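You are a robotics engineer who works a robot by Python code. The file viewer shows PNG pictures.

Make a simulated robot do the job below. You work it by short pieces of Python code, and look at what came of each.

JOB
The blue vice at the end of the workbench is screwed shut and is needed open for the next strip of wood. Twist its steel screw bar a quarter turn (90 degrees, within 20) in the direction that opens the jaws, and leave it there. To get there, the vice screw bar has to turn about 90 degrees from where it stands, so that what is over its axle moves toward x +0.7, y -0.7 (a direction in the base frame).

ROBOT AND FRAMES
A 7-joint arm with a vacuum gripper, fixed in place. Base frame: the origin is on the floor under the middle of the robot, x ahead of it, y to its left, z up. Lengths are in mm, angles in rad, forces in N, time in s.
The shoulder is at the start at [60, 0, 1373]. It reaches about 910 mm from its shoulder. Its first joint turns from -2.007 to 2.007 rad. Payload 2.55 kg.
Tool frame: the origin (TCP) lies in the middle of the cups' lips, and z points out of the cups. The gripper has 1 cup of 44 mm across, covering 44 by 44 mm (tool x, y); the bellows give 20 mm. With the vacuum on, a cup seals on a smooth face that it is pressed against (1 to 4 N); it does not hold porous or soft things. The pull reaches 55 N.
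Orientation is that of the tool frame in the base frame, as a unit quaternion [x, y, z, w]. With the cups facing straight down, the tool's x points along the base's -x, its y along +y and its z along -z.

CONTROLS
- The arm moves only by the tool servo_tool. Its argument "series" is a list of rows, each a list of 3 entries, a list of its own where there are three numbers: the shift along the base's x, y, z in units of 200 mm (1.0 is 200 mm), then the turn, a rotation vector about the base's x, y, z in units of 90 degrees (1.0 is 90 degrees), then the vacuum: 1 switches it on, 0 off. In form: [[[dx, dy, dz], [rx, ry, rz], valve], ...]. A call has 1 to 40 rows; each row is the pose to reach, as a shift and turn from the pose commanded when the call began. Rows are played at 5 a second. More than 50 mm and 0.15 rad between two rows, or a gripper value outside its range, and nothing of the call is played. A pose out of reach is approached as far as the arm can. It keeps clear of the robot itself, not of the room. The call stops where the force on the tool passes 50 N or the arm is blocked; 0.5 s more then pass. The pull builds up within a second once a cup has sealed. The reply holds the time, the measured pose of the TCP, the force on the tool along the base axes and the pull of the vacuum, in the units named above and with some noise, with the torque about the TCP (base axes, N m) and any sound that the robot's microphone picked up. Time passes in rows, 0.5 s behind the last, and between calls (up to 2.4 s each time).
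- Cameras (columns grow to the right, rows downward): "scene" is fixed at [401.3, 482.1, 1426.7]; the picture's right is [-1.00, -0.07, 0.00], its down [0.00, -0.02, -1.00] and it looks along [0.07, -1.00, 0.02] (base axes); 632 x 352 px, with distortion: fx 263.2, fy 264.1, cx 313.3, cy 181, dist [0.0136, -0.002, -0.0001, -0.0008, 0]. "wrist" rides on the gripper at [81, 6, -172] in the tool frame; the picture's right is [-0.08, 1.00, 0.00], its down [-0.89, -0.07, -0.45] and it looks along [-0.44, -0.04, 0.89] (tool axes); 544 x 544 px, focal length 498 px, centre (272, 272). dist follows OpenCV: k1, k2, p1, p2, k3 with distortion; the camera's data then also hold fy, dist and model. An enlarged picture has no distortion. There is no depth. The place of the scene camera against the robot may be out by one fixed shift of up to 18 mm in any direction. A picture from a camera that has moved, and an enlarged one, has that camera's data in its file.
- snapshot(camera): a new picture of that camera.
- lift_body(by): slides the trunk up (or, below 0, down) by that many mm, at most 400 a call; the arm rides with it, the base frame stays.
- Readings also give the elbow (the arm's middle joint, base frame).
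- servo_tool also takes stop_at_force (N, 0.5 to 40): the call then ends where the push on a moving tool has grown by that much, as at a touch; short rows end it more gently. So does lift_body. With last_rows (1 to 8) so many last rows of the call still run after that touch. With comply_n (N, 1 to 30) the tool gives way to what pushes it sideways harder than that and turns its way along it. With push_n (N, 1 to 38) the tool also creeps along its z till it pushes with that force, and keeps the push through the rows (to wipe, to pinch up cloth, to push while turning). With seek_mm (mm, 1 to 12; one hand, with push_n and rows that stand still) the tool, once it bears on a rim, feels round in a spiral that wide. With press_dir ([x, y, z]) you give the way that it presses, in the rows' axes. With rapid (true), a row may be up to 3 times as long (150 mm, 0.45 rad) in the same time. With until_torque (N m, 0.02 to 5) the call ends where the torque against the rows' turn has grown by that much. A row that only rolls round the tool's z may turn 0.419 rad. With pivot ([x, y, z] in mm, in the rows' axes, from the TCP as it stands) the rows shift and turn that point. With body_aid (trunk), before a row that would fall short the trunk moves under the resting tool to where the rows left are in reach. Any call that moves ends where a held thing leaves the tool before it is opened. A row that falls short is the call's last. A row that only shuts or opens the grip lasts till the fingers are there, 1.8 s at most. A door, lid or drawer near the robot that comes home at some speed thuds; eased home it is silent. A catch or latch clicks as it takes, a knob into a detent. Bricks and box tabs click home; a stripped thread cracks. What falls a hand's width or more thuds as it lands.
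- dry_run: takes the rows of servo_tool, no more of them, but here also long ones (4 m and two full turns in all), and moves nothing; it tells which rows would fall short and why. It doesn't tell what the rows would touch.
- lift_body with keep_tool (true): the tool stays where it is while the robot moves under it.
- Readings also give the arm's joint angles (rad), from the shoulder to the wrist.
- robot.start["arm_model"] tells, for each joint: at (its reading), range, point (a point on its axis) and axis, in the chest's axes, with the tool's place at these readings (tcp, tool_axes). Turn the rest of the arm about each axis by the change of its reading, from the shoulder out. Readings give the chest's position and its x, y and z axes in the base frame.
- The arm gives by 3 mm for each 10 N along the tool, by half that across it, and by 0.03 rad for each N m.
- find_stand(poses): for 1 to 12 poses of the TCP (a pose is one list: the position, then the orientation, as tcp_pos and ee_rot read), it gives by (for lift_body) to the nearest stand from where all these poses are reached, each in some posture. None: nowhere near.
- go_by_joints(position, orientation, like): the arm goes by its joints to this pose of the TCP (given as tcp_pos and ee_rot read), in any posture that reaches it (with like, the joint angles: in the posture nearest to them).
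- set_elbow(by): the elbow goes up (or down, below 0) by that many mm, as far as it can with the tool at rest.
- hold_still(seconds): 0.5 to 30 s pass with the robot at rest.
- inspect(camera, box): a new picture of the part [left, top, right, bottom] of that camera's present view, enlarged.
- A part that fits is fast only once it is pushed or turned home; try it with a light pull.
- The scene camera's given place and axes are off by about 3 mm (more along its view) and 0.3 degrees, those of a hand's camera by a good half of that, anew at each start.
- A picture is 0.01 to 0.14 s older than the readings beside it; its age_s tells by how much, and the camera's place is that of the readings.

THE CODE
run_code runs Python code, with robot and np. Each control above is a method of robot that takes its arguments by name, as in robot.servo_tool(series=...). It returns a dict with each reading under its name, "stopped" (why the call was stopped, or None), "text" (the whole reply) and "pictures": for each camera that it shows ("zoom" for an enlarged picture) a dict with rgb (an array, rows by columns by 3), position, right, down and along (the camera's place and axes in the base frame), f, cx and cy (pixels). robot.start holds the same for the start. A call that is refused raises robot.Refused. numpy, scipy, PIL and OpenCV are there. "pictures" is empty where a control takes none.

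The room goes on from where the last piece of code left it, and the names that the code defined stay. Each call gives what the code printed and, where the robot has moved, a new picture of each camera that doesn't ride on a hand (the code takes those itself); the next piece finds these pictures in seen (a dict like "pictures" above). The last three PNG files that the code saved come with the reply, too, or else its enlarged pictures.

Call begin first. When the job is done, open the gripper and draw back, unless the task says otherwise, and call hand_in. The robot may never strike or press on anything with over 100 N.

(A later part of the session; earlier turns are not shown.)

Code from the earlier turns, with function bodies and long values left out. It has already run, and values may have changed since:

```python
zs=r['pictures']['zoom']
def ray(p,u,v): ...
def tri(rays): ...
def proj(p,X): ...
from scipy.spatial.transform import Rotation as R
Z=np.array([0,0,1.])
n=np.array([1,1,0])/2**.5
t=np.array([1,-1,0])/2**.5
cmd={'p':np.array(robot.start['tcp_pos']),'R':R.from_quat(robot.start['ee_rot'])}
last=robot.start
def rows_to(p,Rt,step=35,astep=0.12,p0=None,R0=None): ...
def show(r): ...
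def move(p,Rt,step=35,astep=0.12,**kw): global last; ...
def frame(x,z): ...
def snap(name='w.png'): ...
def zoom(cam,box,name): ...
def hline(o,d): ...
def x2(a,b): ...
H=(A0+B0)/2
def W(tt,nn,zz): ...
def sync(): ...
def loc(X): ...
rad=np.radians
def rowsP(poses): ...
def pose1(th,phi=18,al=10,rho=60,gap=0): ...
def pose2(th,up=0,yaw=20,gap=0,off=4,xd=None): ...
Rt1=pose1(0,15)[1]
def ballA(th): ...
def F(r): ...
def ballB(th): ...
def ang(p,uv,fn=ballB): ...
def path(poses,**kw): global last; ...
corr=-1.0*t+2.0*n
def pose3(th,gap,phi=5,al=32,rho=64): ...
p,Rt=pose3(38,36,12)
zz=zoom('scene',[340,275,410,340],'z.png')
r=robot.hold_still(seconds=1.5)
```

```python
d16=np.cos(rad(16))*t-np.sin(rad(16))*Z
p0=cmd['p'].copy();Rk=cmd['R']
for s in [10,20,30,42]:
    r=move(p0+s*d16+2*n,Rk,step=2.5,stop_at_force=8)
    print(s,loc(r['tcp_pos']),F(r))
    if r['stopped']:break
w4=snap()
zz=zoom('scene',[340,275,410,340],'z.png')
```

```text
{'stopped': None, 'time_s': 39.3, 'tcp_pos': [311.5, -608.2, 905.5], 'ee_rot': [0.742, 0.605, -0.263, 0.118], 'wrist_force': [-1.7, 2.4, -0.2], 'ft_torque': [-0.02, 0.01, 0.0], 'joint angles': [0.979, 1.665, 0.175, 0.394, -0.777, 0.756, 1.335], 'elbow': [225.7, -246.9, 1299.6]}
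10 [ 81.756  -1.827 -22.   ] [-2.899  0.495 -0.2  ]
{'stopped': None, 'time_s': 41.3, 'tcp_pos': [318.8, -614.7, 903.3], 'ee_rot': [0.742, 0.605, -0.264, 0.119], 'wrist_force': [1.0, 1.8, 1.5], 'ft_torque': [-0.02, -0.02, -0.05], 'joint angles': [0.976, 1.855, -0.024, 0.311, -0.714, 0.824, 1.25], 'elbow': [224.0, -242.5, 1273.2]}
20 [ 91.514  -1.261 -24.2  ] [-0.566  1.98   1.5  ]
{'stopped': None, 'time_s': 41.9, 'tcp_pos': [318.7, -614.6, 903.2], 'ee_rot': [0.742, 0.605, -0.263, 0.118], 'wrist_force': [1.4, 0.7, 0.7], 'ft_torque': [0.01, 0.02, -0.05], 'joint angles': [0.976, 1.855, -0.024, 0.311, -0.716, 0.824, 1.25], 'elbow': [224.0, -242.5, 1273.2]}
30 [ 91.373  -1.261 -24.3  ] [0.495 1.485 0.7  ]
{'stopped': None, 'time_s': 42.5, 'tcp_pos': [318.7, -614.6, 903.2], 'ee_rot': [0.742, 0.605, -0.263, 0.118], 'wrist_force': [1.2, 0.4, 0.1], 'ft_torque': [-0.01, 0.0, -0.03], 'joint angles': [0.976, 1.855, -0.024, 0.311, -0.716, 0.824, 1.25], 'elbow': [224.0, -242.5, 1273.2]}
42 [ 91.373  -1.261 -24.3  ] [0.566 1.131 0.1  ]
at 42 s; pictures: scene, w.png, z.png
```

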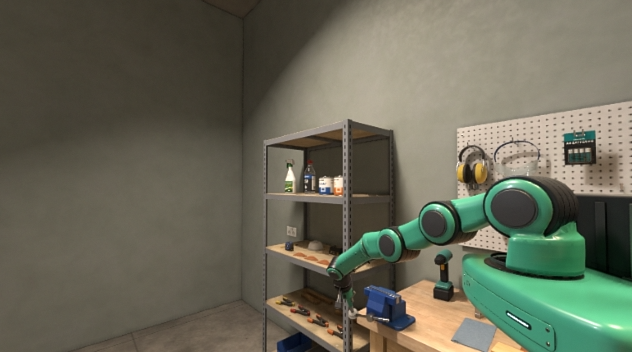

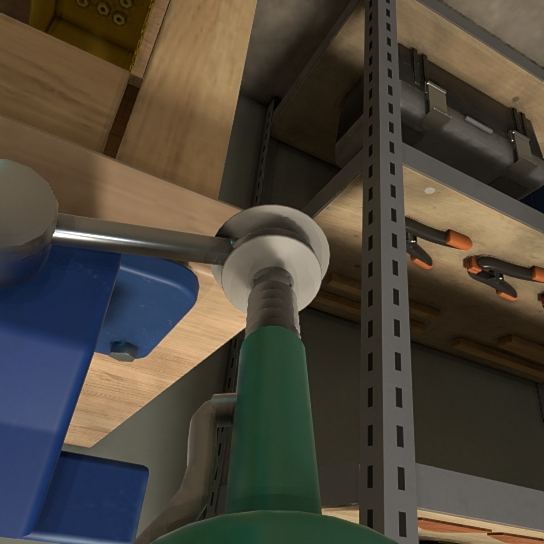

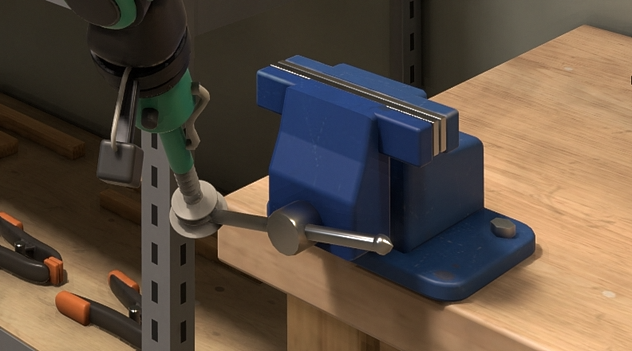

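```python
r=robot.lift_body(by=-80,keep_tool=True);print(r['text'])
sync()
p0=cmd['p'].copy();Rk=cmd['R'];print(loc(p0))
print(robot.dry_run(series=rows_to(p0+22*d16,Rk,2.5))['text'])
r=move(p0+20*d16,Rk,step=2.5,stop_at_force=8)
print(loc(r['tcp_pos']),F(r))
w4=snap()
zz=zoom('scene',[340,275,410,340],'z.png')
```

```text
time_s: 44.7
tcp_pos: [318.0, -614.9, 905.0]
ee_rot: [0.742, 0.605, -0.263, 0.12]
wrist_force: [0.8, 1.5, 0.0]
ft_torque: [-0.04, -0.02, -0.06]
pull: 0.0
joint angles: [0.976, 1.78, -0.014, 0.429, -0.75, 0.784, 1.3]
elbow: [226.7, -248.1, 1290.9]
out of reach, approached as far as the arm can: row 1
trunk travel left (down, up): [-939.0, 51.0]
chest position: [2.2, 0.1, 1387.3]
chest axes: [[1.0, 0.0, -0.0009], [0.0, 1.0, 0.0008], [0.0009, -0.0008, 1.0]]
[ 91.019  -2.039 -22.4  ]
would fall short: row 3, 4, 5, 6, 7, 8, 9 (row 3: the arm is stretched; short by 3.0 mm and 0.0 rad; the last pose is in reach with the trunk moved by -50.0 mm; with body_aid the robot looks for a place from which the rows are in reach)
{'stopped': None, 'time_s': 46.5, 'tcp_pos': [322.9, -618.6, 904.1], 'ee_rot': [0.742, 0.605, -0.262, 0.119], 'wrist_force': [0.5, 0.6, 0.1], 'ft_torque': [-0.01, -0.01, -0.01], 'joint angles': [0.972, 1.868, -0.113, 0.389, -0.717, 0.822, 1.255], 'elbow': [225.2, -245.8, 1274.7]}
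[ 97.171  -1.12  -23.4  ] [-0.071  0.778  0.1  ]
at 47 s; pictures: scene, w.png, z.png
```

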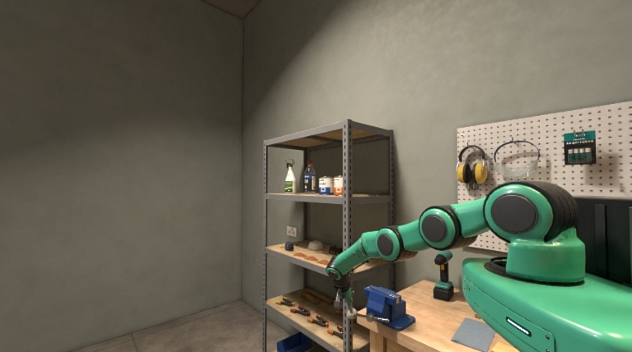

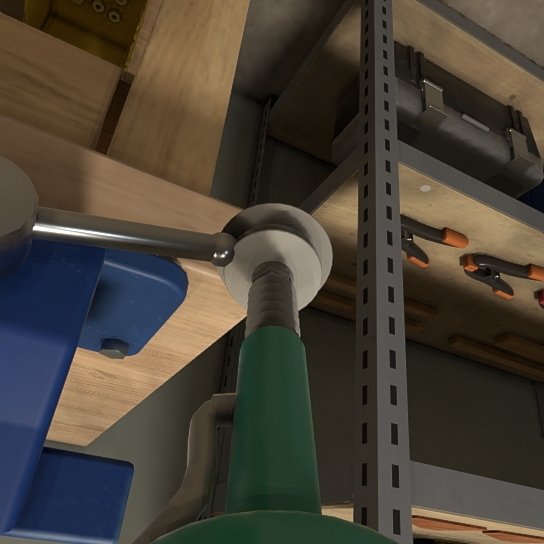

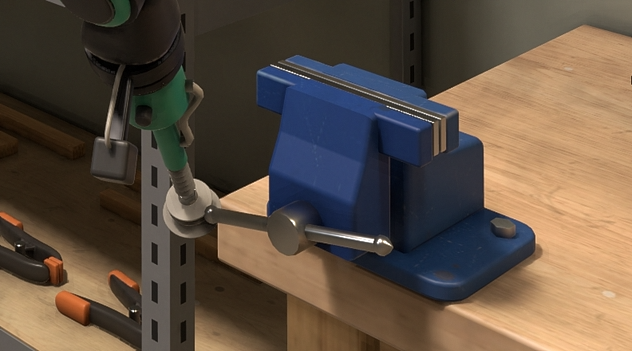

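```python
sync()
def move(p,Rt,step=35,astep=0.12,**kw):
    global last
    r=robot.servo_tool(series=rows_to(p,Rt,step,astep),**kw);last=r
    if r['stopped'] or 'out of reach' in r['text'] or np.linalg.norm(np.array(r['tcp_pos'])-p)>5:
        cmd['p']=np.array(r['tcp_pos']);cmd['R']=R.from_quat(r['ee_rot']);print('!!',r['text'])
    else:
        cmd['p']=np.array(p,float);cmd['R']=Rt;show(r)
    print('  local',loc(r['tcp_pos']),F(r));return r
Rk=pose3(0,0,24)[1]
print(robot.dry_run(series=rowsP([(W(110,2,-27),Rk),(W(110,45,-20),Rk)]))['text'])
move(W(110,2,-27),Rk,step=2.5,astep=0.03,stop_at_force=6)
move(W(110,45,-20),Rk,step=5,stop_at_force=6)
w4=snap()
zz=zoom('scene',[340,275,410,340],'z.png')
```

```text
every row is in reach
{'stopped': None, 'time_s': 49.1, 'tcp_pos': [335.6, -624.9, 901.0], 'ee_rot': [0.751, 0.575, -0.235, 0.222], 'wrist_force': [-0.2, 0.2, 0.0], 'ft_torque': [-0.02, -0.04, 0.03], 'joint angles': [0.991, 1.525, 0.232, 0.621, -1.079, 0.487, 1.756], 'elbow': [225.6, -254.2, 1321.4]}
  local [110.606   3.406 -26.5  ] [-0.283 -0.     0.   ]
{'stopped': None, 'time_s': 52.1, 'tcp_pos': [365.4, -594.7, 909.2], 'ee_rot': [0.752, 0.575, -0.234, 0.222], 'wrist_force': [0.4, 0.7, 0.0], 'ft_torque': [-0.04, -0.01, -0.01], 'joint angles': [0.913, 1.435, 0.312, 0.66, -1.114, 0.52, 1.862], 'elbow': [242.9, -237.7, 1338.0]}
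  local [110.323  45.832 -18.3  ] [-0.212  0.778  0.   ]
at 52 s; pictures: scene, w.png, z.png
```

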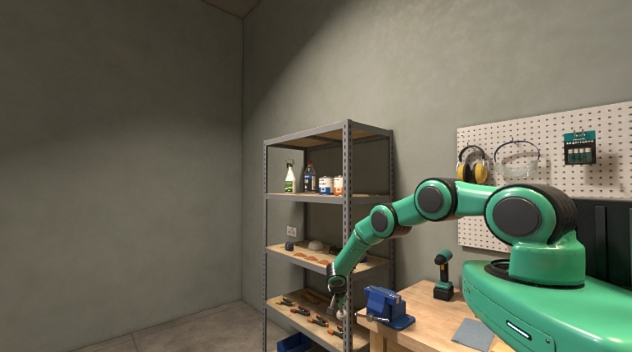

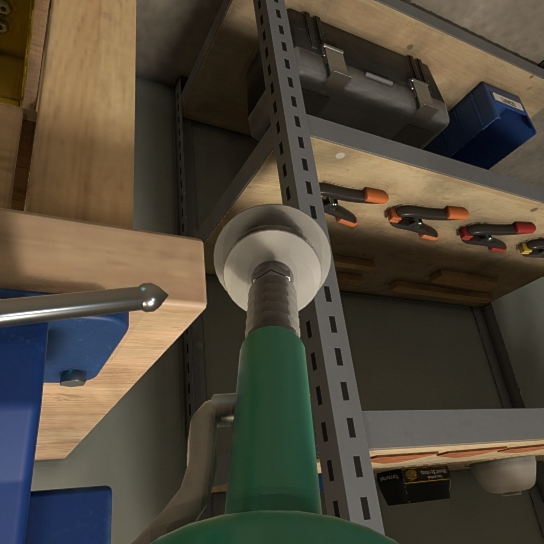

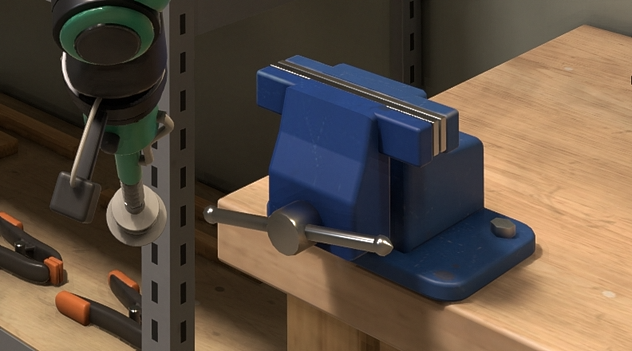

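```python
print('now',ang(zz,(381,244)),ang(zz,(212,214),ballA),ang(w4,(150,297),ballA))
for a,b in [((218,198),(205,303)),((219,260),(203,241))]:
    X,e=tri([ray(zz,*a),ray(w4,*b)]);print(loc(X),e)
X,e=tri([ray(zz,212,214),ray(w4,150,297)]);print('ballA',loc(X),e)
def onplane(p,uv,nn):
    o,d=ray(p,*uv);s=(nn-(o-H)@n)/(d@n);return loc(o+s*d)
print('jaw bottom',onplane(zz,(353,260),-18))
def pose4(th,gap,phi=12,al=42,rho=62,cross=36):
    th=rad(th);z=-Z+np.tan(rad(phi))*t-np.tan(rad(al))*n
    Rt=frame(n-0.6*t,z);z=Rt.apply([0,0,1])
    d=np.cos(th)*t-np.sin(th)*Z;u=-np.sin(th)*t-np.cos(th)*Z
    return H+rho*d-gap*u+cross*z,Rt
for phi in [10,15,20,25]:
    ps=[(W(90,45,30),pose4(14,45,phi)[1]),pose4(14,45,phi)]+[pose4(a,12,phi) for a in [14,30,50,70,90,100]]+[pose4(90,45,phi)]
    print(phi,robot.dry_run(series=rowsP(ps))['text'])
print([loc(pose4(a,12,15)[0]) for a in (14,45,70,90)])
```

```text
now (np.float64(14.75), np.float64(2.7303510801618875)) (np.float64(11.0), np.float64(0.15825560131644553)) (np.float64(14.0), np.float64(6.799473302595257))
[131.54  -76.055 -50.395] [3.677621014054129, 3.6776210140541408]
[132.076 -76.828 -97.746] [1.532546919764629, 1.5325469197645258]
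ballA [ 77.057  -3.477 -18.842] [1.9801075581207765, 1.9801075581206435]
jaw bottom [-36.261 -18.    -11.653]
10 would fall short: row 5, 9 (row 5: the arm would meet the robot's body; short by 15.0 mm and 0.0 rad; the last pose is in reach with the trunk moved by -150.0 mm; with body_aid the robot looks for a place from which the rows are in reach)
15 every row is in reach
20 every row is in reach
25 every row is in reach
[array([ 70.092, -23.625, -29.594]), array([ 59.356, -23.625, -61.593]), array([ 39.512, -23.625, -80.395]), array([ 19.03 , -23.625, -88.238])]
at 52 s; pictures: scene
```

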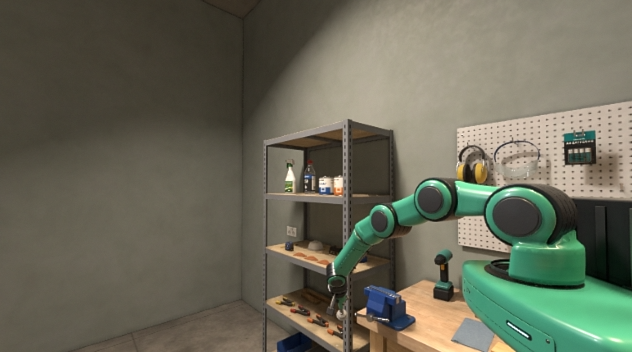

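```python
move(W(90,50,40),pose4(14,45,20,42)[1],step=10,astep=0.06,stop_at_force=6)
r=robot.lift_body(by=-90,keep_tool=True);print(r['text'])
sync()
for al in [45,50,55]:
  for phi in [10,15]:
    k=dict(phi=phi,al=al,cross=45)
    ps=[(W(80,50,30),pose4(14,45,**k)[1]),pose4(14,58,**k)]+[pose4(a,13,**k) for a in [14,30,50,70,90,100]]+[pose4(90,50,**k)]
    print(al,phi,robot.dry_run(series=rowsP(ps))['text'])
```

```text
{'stopped': None, 'time_s': 55.1, 'tcp_pos': [354.2, -576.3, 970.6], 'ee_rot': [0.711, 0.593, -0.332, 0.177], 'wrist_force': [0.6, 1.1, 0.5], 'ft_torque': [0.0, 0.02, 0.01], 'joint angles': [0.829, 1.274, 0.368, 0.768, -1.187, 0.749, 1.848], 'elbow': [265.9, -222.7, 1379.5]}
  local [89.393 50.923 43.1  ] [-0.354  1.202  0.5  ]
time_s: 57.1
tcp_pos: [355.6, -577.3, 970.6]
ee_rot: [0.712, 0.593, -0.333, 0.177]
wrist_force: [0.3, -0.5, 0.4]
ft_torque: [-0.01, 0.05, -0.01]
pull: 0.1
joint angles: [0.829, 1.258, 0.389, 0.756, -1.178, 0.752, 1.838]
elbow: [266.1, -223.6, 1374.3]
out of reach, approached as far as the arm can: row 1
trunk travel left (down, up): [-929.0, 61.0]
chest position: [1.3, -1.3, 1376.8]
chest axes: [[1.0, 0.0, -0.0009], [0.0, 1.0, 0.0008], [0.0009, -0.0008, 1.0]]
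45 10 would fall short: row 3, 4, 5, 6, 9 (row 3: the arm would meet the robot's body; short by 11.0 mm and 0.0 rad; the last pose is in reach with the trunk moved by -150.0 mm; with body_aid the robot looks for a place from which the rows are in reach)
45 15 would fall short: row 9 (row 9: the arm would meet the robot's body; short by 20.0 mm and 0.0 rad; the last pose is in reach with the trunk moved by -150.0 mm; with body_aid the robot looks for a place from which the rows are in reach)
50 10 would fall short: row 1, 2, 3, 4, 5, 6, 7, 9 (row 1: joint 6 at its end (1 is at the shoulder); short by 5.0 mm and 0.087 rad; the last pose is in reach with the trunk moved by -200.0 mm; with body_aid the robot looks for a place from which the rows are in reach)
50 15 would fall short: row 3, 4, 5, 6, 9 (row 3: the arm would meet the robot's body; short by 11.0 mm and 0.0 rad; the last pose is in reach with the trunk moved by -150.0 mm; with body_aid the robot looks for a place from which the rows are in reach)
55 10 would fall short: row 1, 2, 3, 4, 5, 6, 7, 8, 9 (row 1: joint 6 at its end (1 is at the shoulder); short by 7.0 mm and 0.175 rad; the last pose is in reach with the trunk moved by -200.0 mm; with body_aid the robot looks for a place from which the rows are in reach)
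55 15 would fall short: row 1, 2, 3, 4, 5, 6, 7, 8, 9 (row 1: joint 6 at its end (1 is at the shoulder); short by 5.0 mm and 0.105 rad; the last pose is in reach with the trunk moved by -150.0 mm; with body_aid the robot looks for a place from which the rows are in reach)
at 58 s; pictures: scene
```

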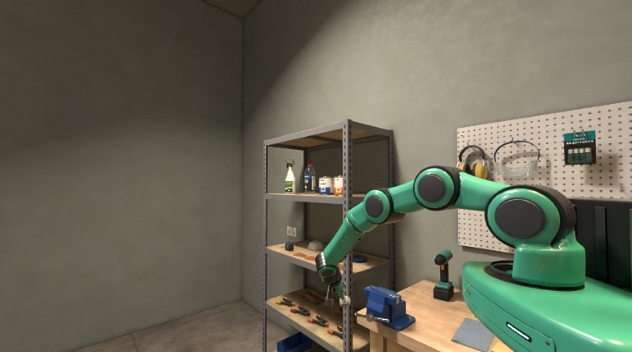

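```python
zc=zoom('scene',[430,240,632,352],'z0.png')
r=robot.lift_body(by=-60,stop_at_force=6);print(r['text'])
sync()
move(cmd['p']+60*Z,cmd['R'],step=10)
zc=zoom('scene',[430,240,632,352],'z.png')
for al in [45,50]:
  for phi in [10,15]:
    k=dict(phi=phi,al=al,cross=45)
    ps=[(W(80,50,30),pose4(14,45,**k)[1]),pose4(14,58,**k)]+[pose4(a,13,**k) for a in [14,30,50,70,90,100]]+[pose4(90,50,**k)]
    print(al,phi,robot.dry_run(series=rowsP(ps))['text'])
```

```text
time_s: 62.2
tcp_pos: [354.4, -576.5, 910.4]
ee_rot: [0.711, 0.593, -0.332, 0.177]
wrist_force: [-0.3, -0.3, -0.1]
ft_torque: [0.01, 0.01, 0.04]
pull: 0.1
joint angles: [0.829, 1.265, 0.401, 0.735, -1.176, 0.752, 1.834]
elbow: [265.8, -223.4, 1318.4]
trunk travel left (down, up): [-869.0, 121.0]
chest position: [1.7, -1.0, 1319.5]
chest axes: [[1.0, 0.0, -0.0009], [0.0, 1.0, 0.0008], [0.0009, -0.0008, 1.0]]
{'stopped': None, 'time_s': 64.4, 'tcp_pos': [354.7, -576.0, 972.2], 'ee_rot': [0.712, 0.593, -0.332, 0.177], 'wrist_force': [0.2, -0.6, 0.4], 'ft_torque': [0.05, 0.02, -0.02], 'joint angles': [0.829, 1.065, 0.443, 0.864, -1.148, 0.764, 1.796], 'elbow': [260.1, -216.1, 1368.8]}
  local [89.534 51.489 44.7  ] [ 0.566 -0.283  0.4  ]
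45 10 every row is in reach
45 15 every row is in reach
50 10 would fall short: row 1, 2, 9 (row 1: joint 6 at its end (1 is at the shoulder); short by 4.0 mm and 0.087 rad; the last pose is in reach with the trunk moved by -150.0 mm; with body_aid the robot looks for a place from which the rows are in reach)
50 15 every row is in reach
at 64 s; pictures: scene, z0.png, z.png
```

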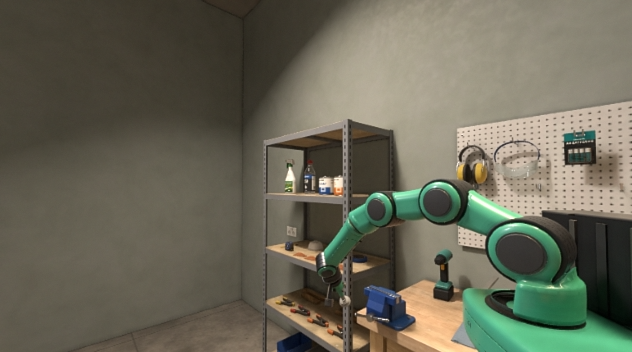

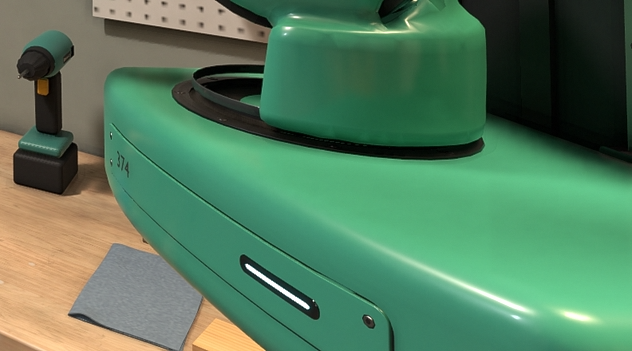

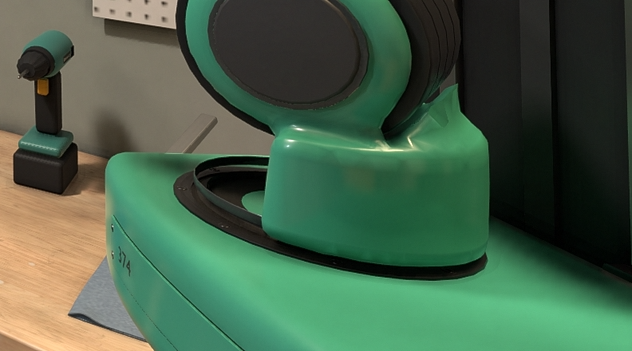

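```python
def pose4(th,gap,phi=15,al=48,rho=61,cross=45):
    th=rad(th);z=-Z+np.tan(rad(phi))*t-np.tan(rad(al))*n
    Rt=frame(n-0.25*t,z);z=Rt.apply([0,0,1])
    d=np.cos(th)*t-np.sin(th)*Z;u=-np.sin(th)*t-np.cos(th)*Z
    return H+rho*d-gap*u+cross*z,Rt
p,R4=pose4(13,62);print(loc(p))
print(robot.dry_run(series=rowsP([(W(88,40,20),R4),pose4(13,62),pose4(13,24)]+[pose4(a,13) for a in range(14,101,3)]+[pose4(90,50)]))['text'])
move(W(88,40,20),R4,step=8,astep=0.05,stop_at_force=6)
move(p,R4,step=5,stop_at_force=4)
move(*pose4(13,26),step=5,stop_at_force=4)
w4=snap()
zz=zoom('scene',[340,275,410,340],'z.png')
```

```text
[ 81.325 -32.917  17.051]
every row is in reach
{'stopped': None, 'time_s': 66.1, 'tcp_pos': [346.2, -584.4, 949.1], 'ee_rot': [0.792, 0.45, -0.361, 0.199], 'wrist_force': [-0.3, 0.9, 0.1], 'ft_torque': [-0.01, -0.04, 0.01], 'joint angles': [0.805, 1.307, 0.354, 0.63, -1.1, 0.955, 2.03], 'elbow': [271.0, -218.7, 1312.9]}
  local [89.464 39.539 21.6  ] [-0.849  0.424  0.1  ]
{'stopped': None, 'time_s': 69.5, 'tcp_pos': [288.9, -631.6, 945.1], 'ee_rot': [0.792, 0.451, -0.361, 0.199], 'wrist_force': [-0.4, -0.1, -0.1], 'ft_torque': [0.0, 0.01, 0.01], 'joint angles': [0.935, 1.311, 0.363, 0.623, -1.157, 0.862, 1.981], 'elbow': [241.9, -246.4, 1308.2]}
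  local [ 82.322 -34.354  17.6  ] [-0.212 -0.354 -0.1  ]
{'stopped': None, 'time_s': 71.5, 'tcp_pos': [284.6, -624.1, 910.2], 'ee_rot': [0.792, 0.45, -0.361, 0.199], 'wrist_force': [0.9, 0.3, -0.2], 'ft_torque': [0.01, 0.0, 0.03], 'joint angles': [0.935, 1.403, 0.354, 0.565, -1.182, 0.852, 2.018], 'elbow': [237.1, -241.9, 1281.6]}
  local [ 73.978 -32.091 -17.3  ] [ 0.424  0.849 -0.2  ]
at 72 s; pictures: scene, w.png, z.png
```

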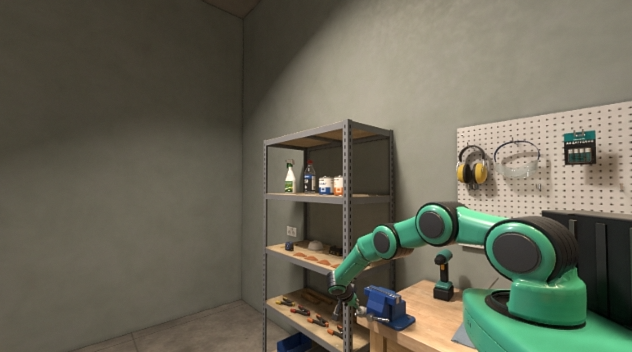

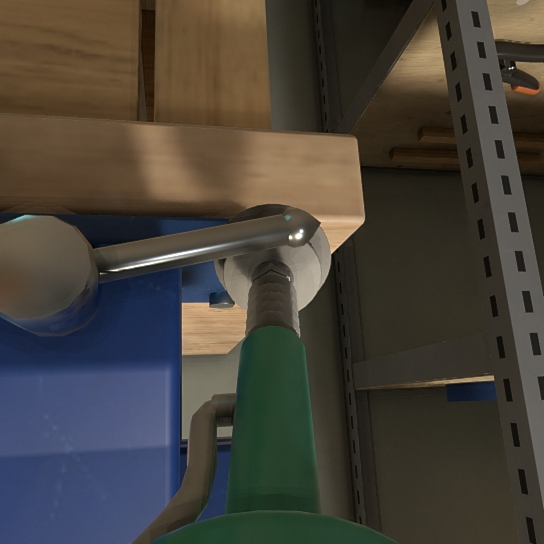

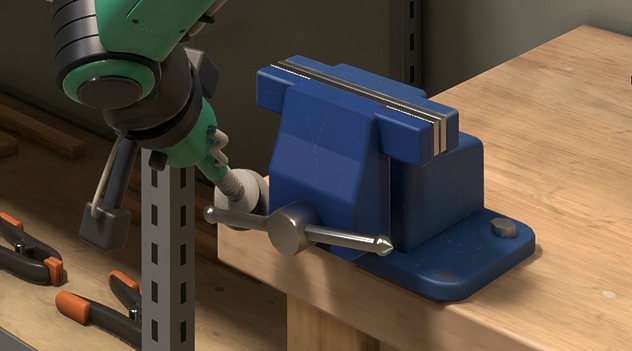

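```python
path([pose4(13,g) for g in (22,18,15)]+[pose4(a,15) for a in np.arange(15,40.1,2.5)],stop_at_force=10)
w4=snap()
zz=zoom('scene',[340,275,410,340],'z.png')
print([(a,proj(zz,ballB(a)).round()) for a in (30,35,40,45,50)])
```

```text
{'stopped': None, 'time_s': 74.8, 'tcp_pos': [277.5, -619.0, 869.9], 'ee_rot': [0.792, 0.451, -0.36, 0.2], 'wrist_force': [-0.7, -0.3, 2.3], 'ft_torque': [0.05, -0.04, 0.02], 'joint angles': [0.939, 1.529, 0.326, 0.492, -1.197, 0.84, 2.042], 'elbow': [232.1, -240.2, 1245.1]}
[ 65.351 -33.505 -57.6  ] [-0.283 -0.707  2.3  ]
[(30, array([374., 211.])), (35, array([369., 201.])), (40, array([364., 191.])), (45, array([358., 181.])), (50, array([352., 172.]))]
at 75 s; pictures: scene, w.png, z.png
```

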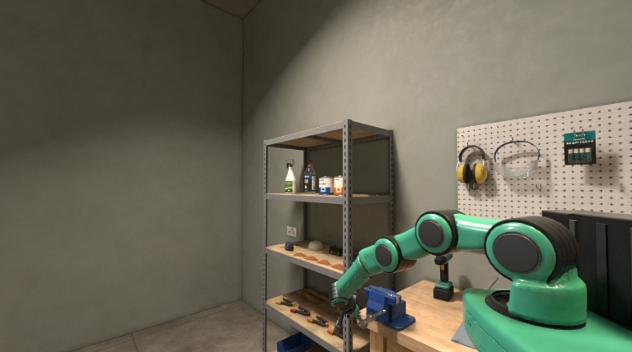

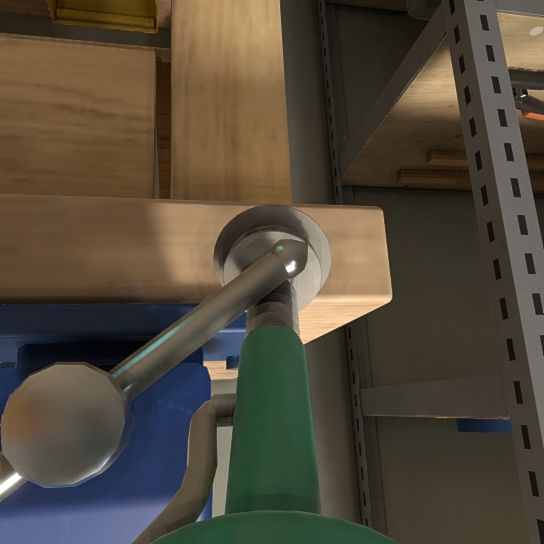

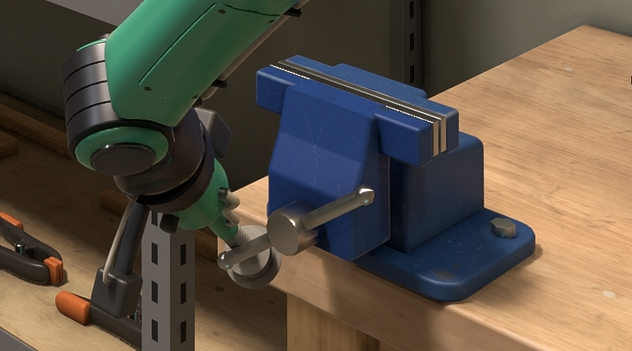

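```python
path([pose4(a,14) for a in np.arange(42.5,70.1,2.5)],stop_at_force=10)
w4=snap()
zz=zoom('scene',[340,275,410,340],'z.png')
print([(a,proj(zz,ballB(a)).round()) for a in (60,65,70,75)])
```

```text
{'stopped': None, 'time_s': 77.7, 'tcp_pos': [261.9, -602.9, 845.4], 'ee_rot': [0.792, 0.451, -0.36, 0.199], 'wrist_force': [0.5, -1.0, 1.3], 'ft_torque': [0.09, 0.01, -0.05], 'joint angles': [0.946, 1.497, 0.396, 0.541, -1.276, 0.808, 2.15], 'elbow': [229.0, -238.5, 1243.0]}
[ 42.936 -33.152 -82.1  ] [ 1.061 -0.354  1.3  ]
[(60, array([339., 156.])), (65, array([331., 148.])), (70, array([324., 142.])), (75, array([316., 136.]))]
at 78 s; pictures: scene, w.png, z.png
```

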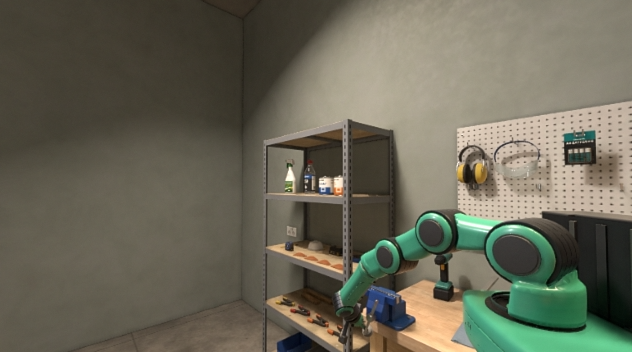

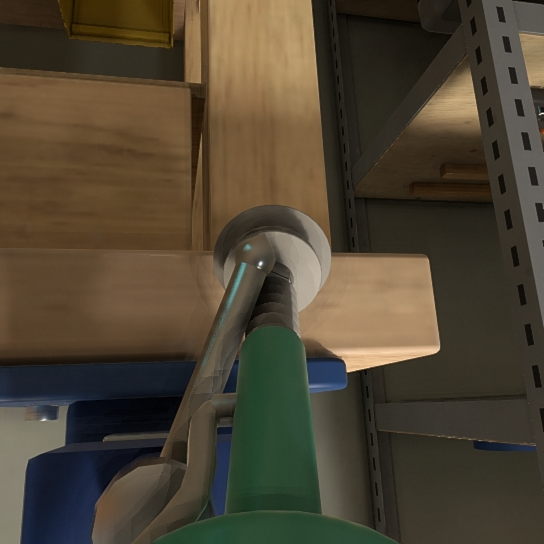

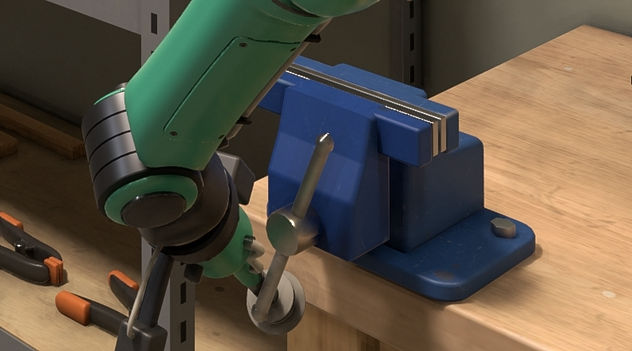

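```python
print(ang(zz,(326,142)))
path([pose4(a,13.5) for a in np.arange(72,90.1,2)],stop_at_force=8)
w4=snap()
zz=zoom('scene',[340,275,410,345],'z.png')
print([(a,proj(zz,ballB(a)).round(),proj(zz,ballA(a)).round()) for a in (80,85,90,95)])
```

```text
(np.float64(69.25), np.float64(1.1735558723610973))
{'stopped': None, 'time_s': 80.2, 'tcp_pos': [247.1, -586.7, 837.2], 'ee_rot': [0.792, 0.451, -0.361, 0.198], 'wrist_force': [1.5, -1.2, -0.1], 'ft_torque': [0.04, 0.07, -0.05], 'joint angles': [0.951, 1.419, 0.503, 0.59, -1.353, 0.787, 2.251], 'elbow': [229.2, -235.1, 1253.6]}
[ 21.016 -32.162 -90.3  ] [ 1.909  0.212 -0.1  ]
[(80, array([309., 122.]), array([282., 307.])), (85, array([302., 118.]), array([289., 312.])), (90, array([295., 115.]), array([296., 316.])), (95, array([288., 112.]), array([303., 320.]))]
at 80 s; pictures: scene, w.png, z.png
```

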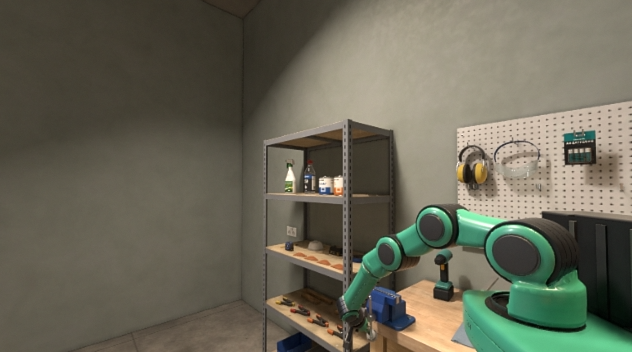

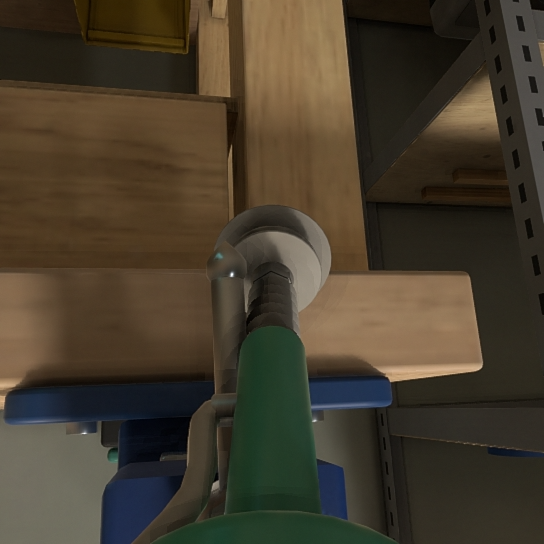

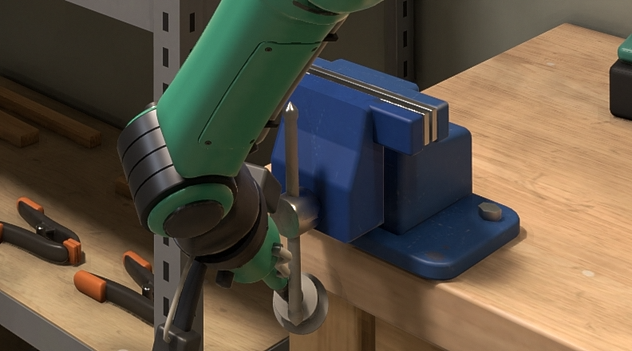

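```python
p1=pose4(90,50)[0]
print(loc(p1),robot.dry_run(series=rowsP([(p1,R4),(p1+75*n+30*Z,R4),(p1+100*n+150*Z-20*t,R4)]))['text'])
r=move(p1,R4,step=5,stop_at_force=5)
if np.linalg.norm(np.array(r['tcp_pos'])-p1)<5:
    move(p1+75*n+30*Z,R4,step=6,stop_at_force=5)
w4=snap()
zz=zoom('scene',[340,275,410,345],'z.png')
```

```text
[ 57.942 -32.917 -90.638] every row is in reach
{'stopped': None, 'time_s': 82.2, 'tcp_pos': [272.2, -613.8, 838.2], 'ee_rot': [0.792, 0.451, -0.361, 0.199], 'wrist_force': [0.8, 0.3, -0.2], 'ft_torque': [0.03, 0.01, -0.01], 'joint angles': [0.941, 1.656, 0.258, 0.44, -1.206, 0.836, 2.051], 'elbow': [233.7, -237.3, 1219.4]}
  local [ 57.927 -33.576 -89.3  ] [ 0.354  0.778 -0.2  ]
{'stopped': None, 'time_s': 85.8, 'tcp_pos': [325.5, -559.7, 866.6], 'ee_rot': [0.791, 0.451, -0.361, 0.2], 'wrist_force': [0.4, -0.3, 0.1], 'ft_torque': [0.03, 0.04, -0.04], 'joint angles': [0.801, 1.442, 0.403, 0.567, -1.182, 0.904, 2.168], 'elbow': [266.9, -213.6, 1259.9]}
  local [ 57.361  42.367 -60.9  ] [0.495 0.071 0.1  ]
at 86 s; pictures: scene, w.png, z.png
```

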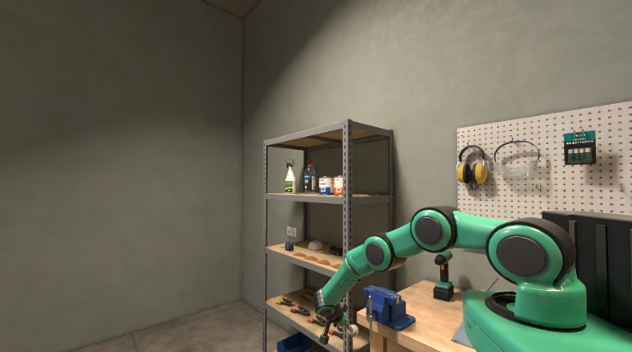

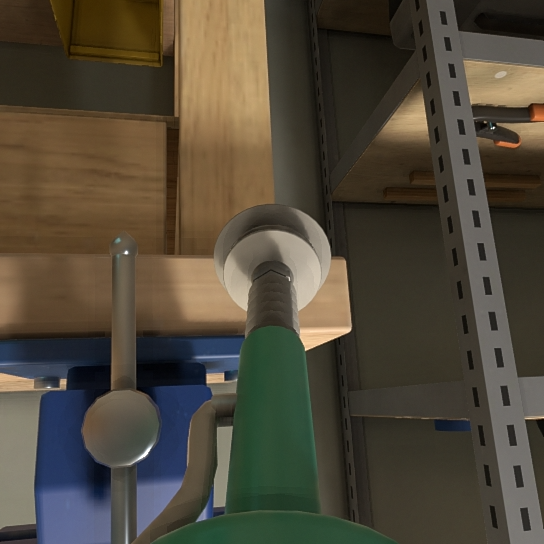

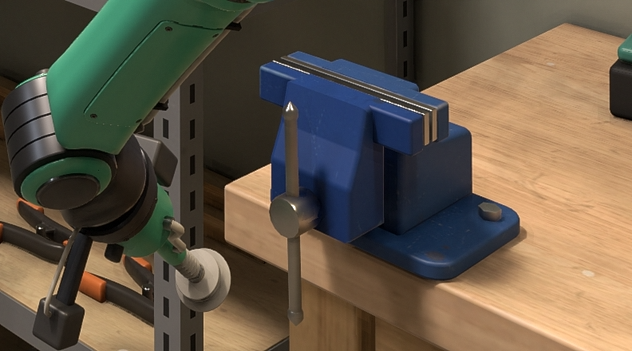

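```python
Rf=frame(n-0.25*t,-Z+0.27*t-0.45*n)
ps=[(W(30,85,20),R4),(W(-20,100,190),Rf)]
dr=robot.dry_run(series=rowsP(ps))['text'];print(dr)
if 'every row' in dr:
    move(*ps[0],step=15)
    move(*ps[1],step=20,astep=0.06)
robot.hold_still(seconds=4)
w4=snap()
zz=zoom('scene',[340,275,410,345],'z.png')
a=onplane(zz,(295,315),0);b=onplane(zz,(291,114),0);print(a,b,np.degrees(np.arctan2(b[2]-a[2],a[0]-b[0])))
a=onplane(zs,(56,223),0);b=onplane(zs,(339,351),0);print('start',np.degrees(np.arctan2(b[2]-a[2],a[0]-b[0])))
zq=zoom('scene',[240,150,520,352],'z2.png')
```

```text
every row is in reach
{'stopped': None, 'time_s': 87.8, 'tcp_pos': [337.3, -511.4, 948.1], 'ee_rot': [0.791, 0.451, -0.361, 0.2], 'wrist_force': [-0.5, 0.6, 0.5], 'ft_torque': [0.0, 0.03, -0.05], 'joint angles': [0.719, 1.0, 0.62, 0.866, -1.185, 0.925, 2.279], 'elbow': [276.7, -188.1, 1356.8]}
  local [31.552 84.864 20.6  ] [-0.778  0.071  0.5  ]
{'stopped': None, 'time_s': 90.8, 'tcp_pos': [312.8, -465.0, 1118.3], 'ee_rot': [0.854, 0.462, -0.162, 0.177], 'wrist_force': [0.0, -0.5, 0.3], 'ft_torque': [-0.07, 0.01, 0.02], 'joint angles': [0.878, 0.274, 0.611, 1.431, -0.684, 0.639, 1.791], 'elbow': [178.1, -145.0, 1551.1]}
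  local [-18.582 100.35  190.8  ] [ 0.354 -0.354  0.3  ]
[  0.774   0.    -74.604] [ 3.648  0.    74.695] 91.10253982929447
start 0.15957190928108478
at 95 s; pictures: scene, w.png, z.png, z2.png
```

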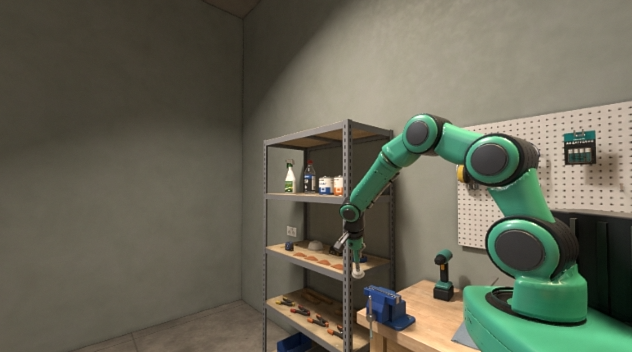

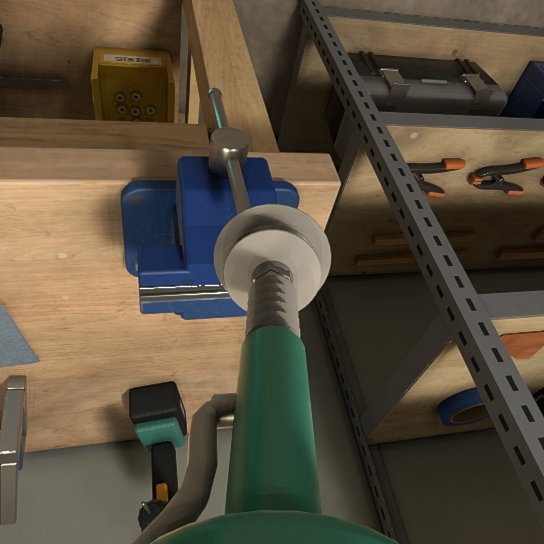

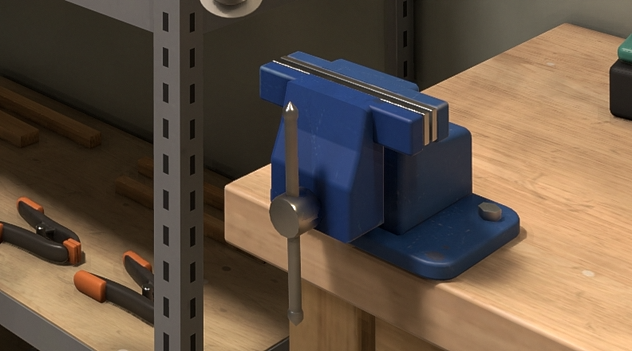

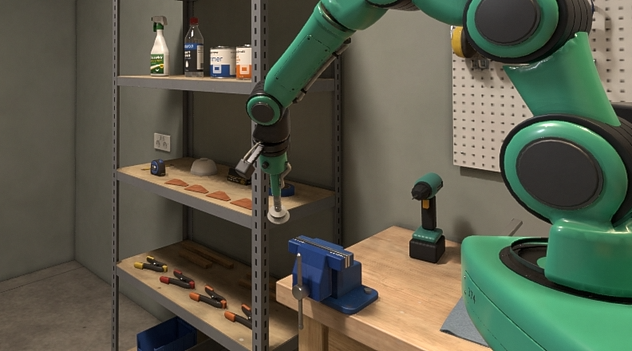

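Request:
hand_in()

```text
Handed in.
```

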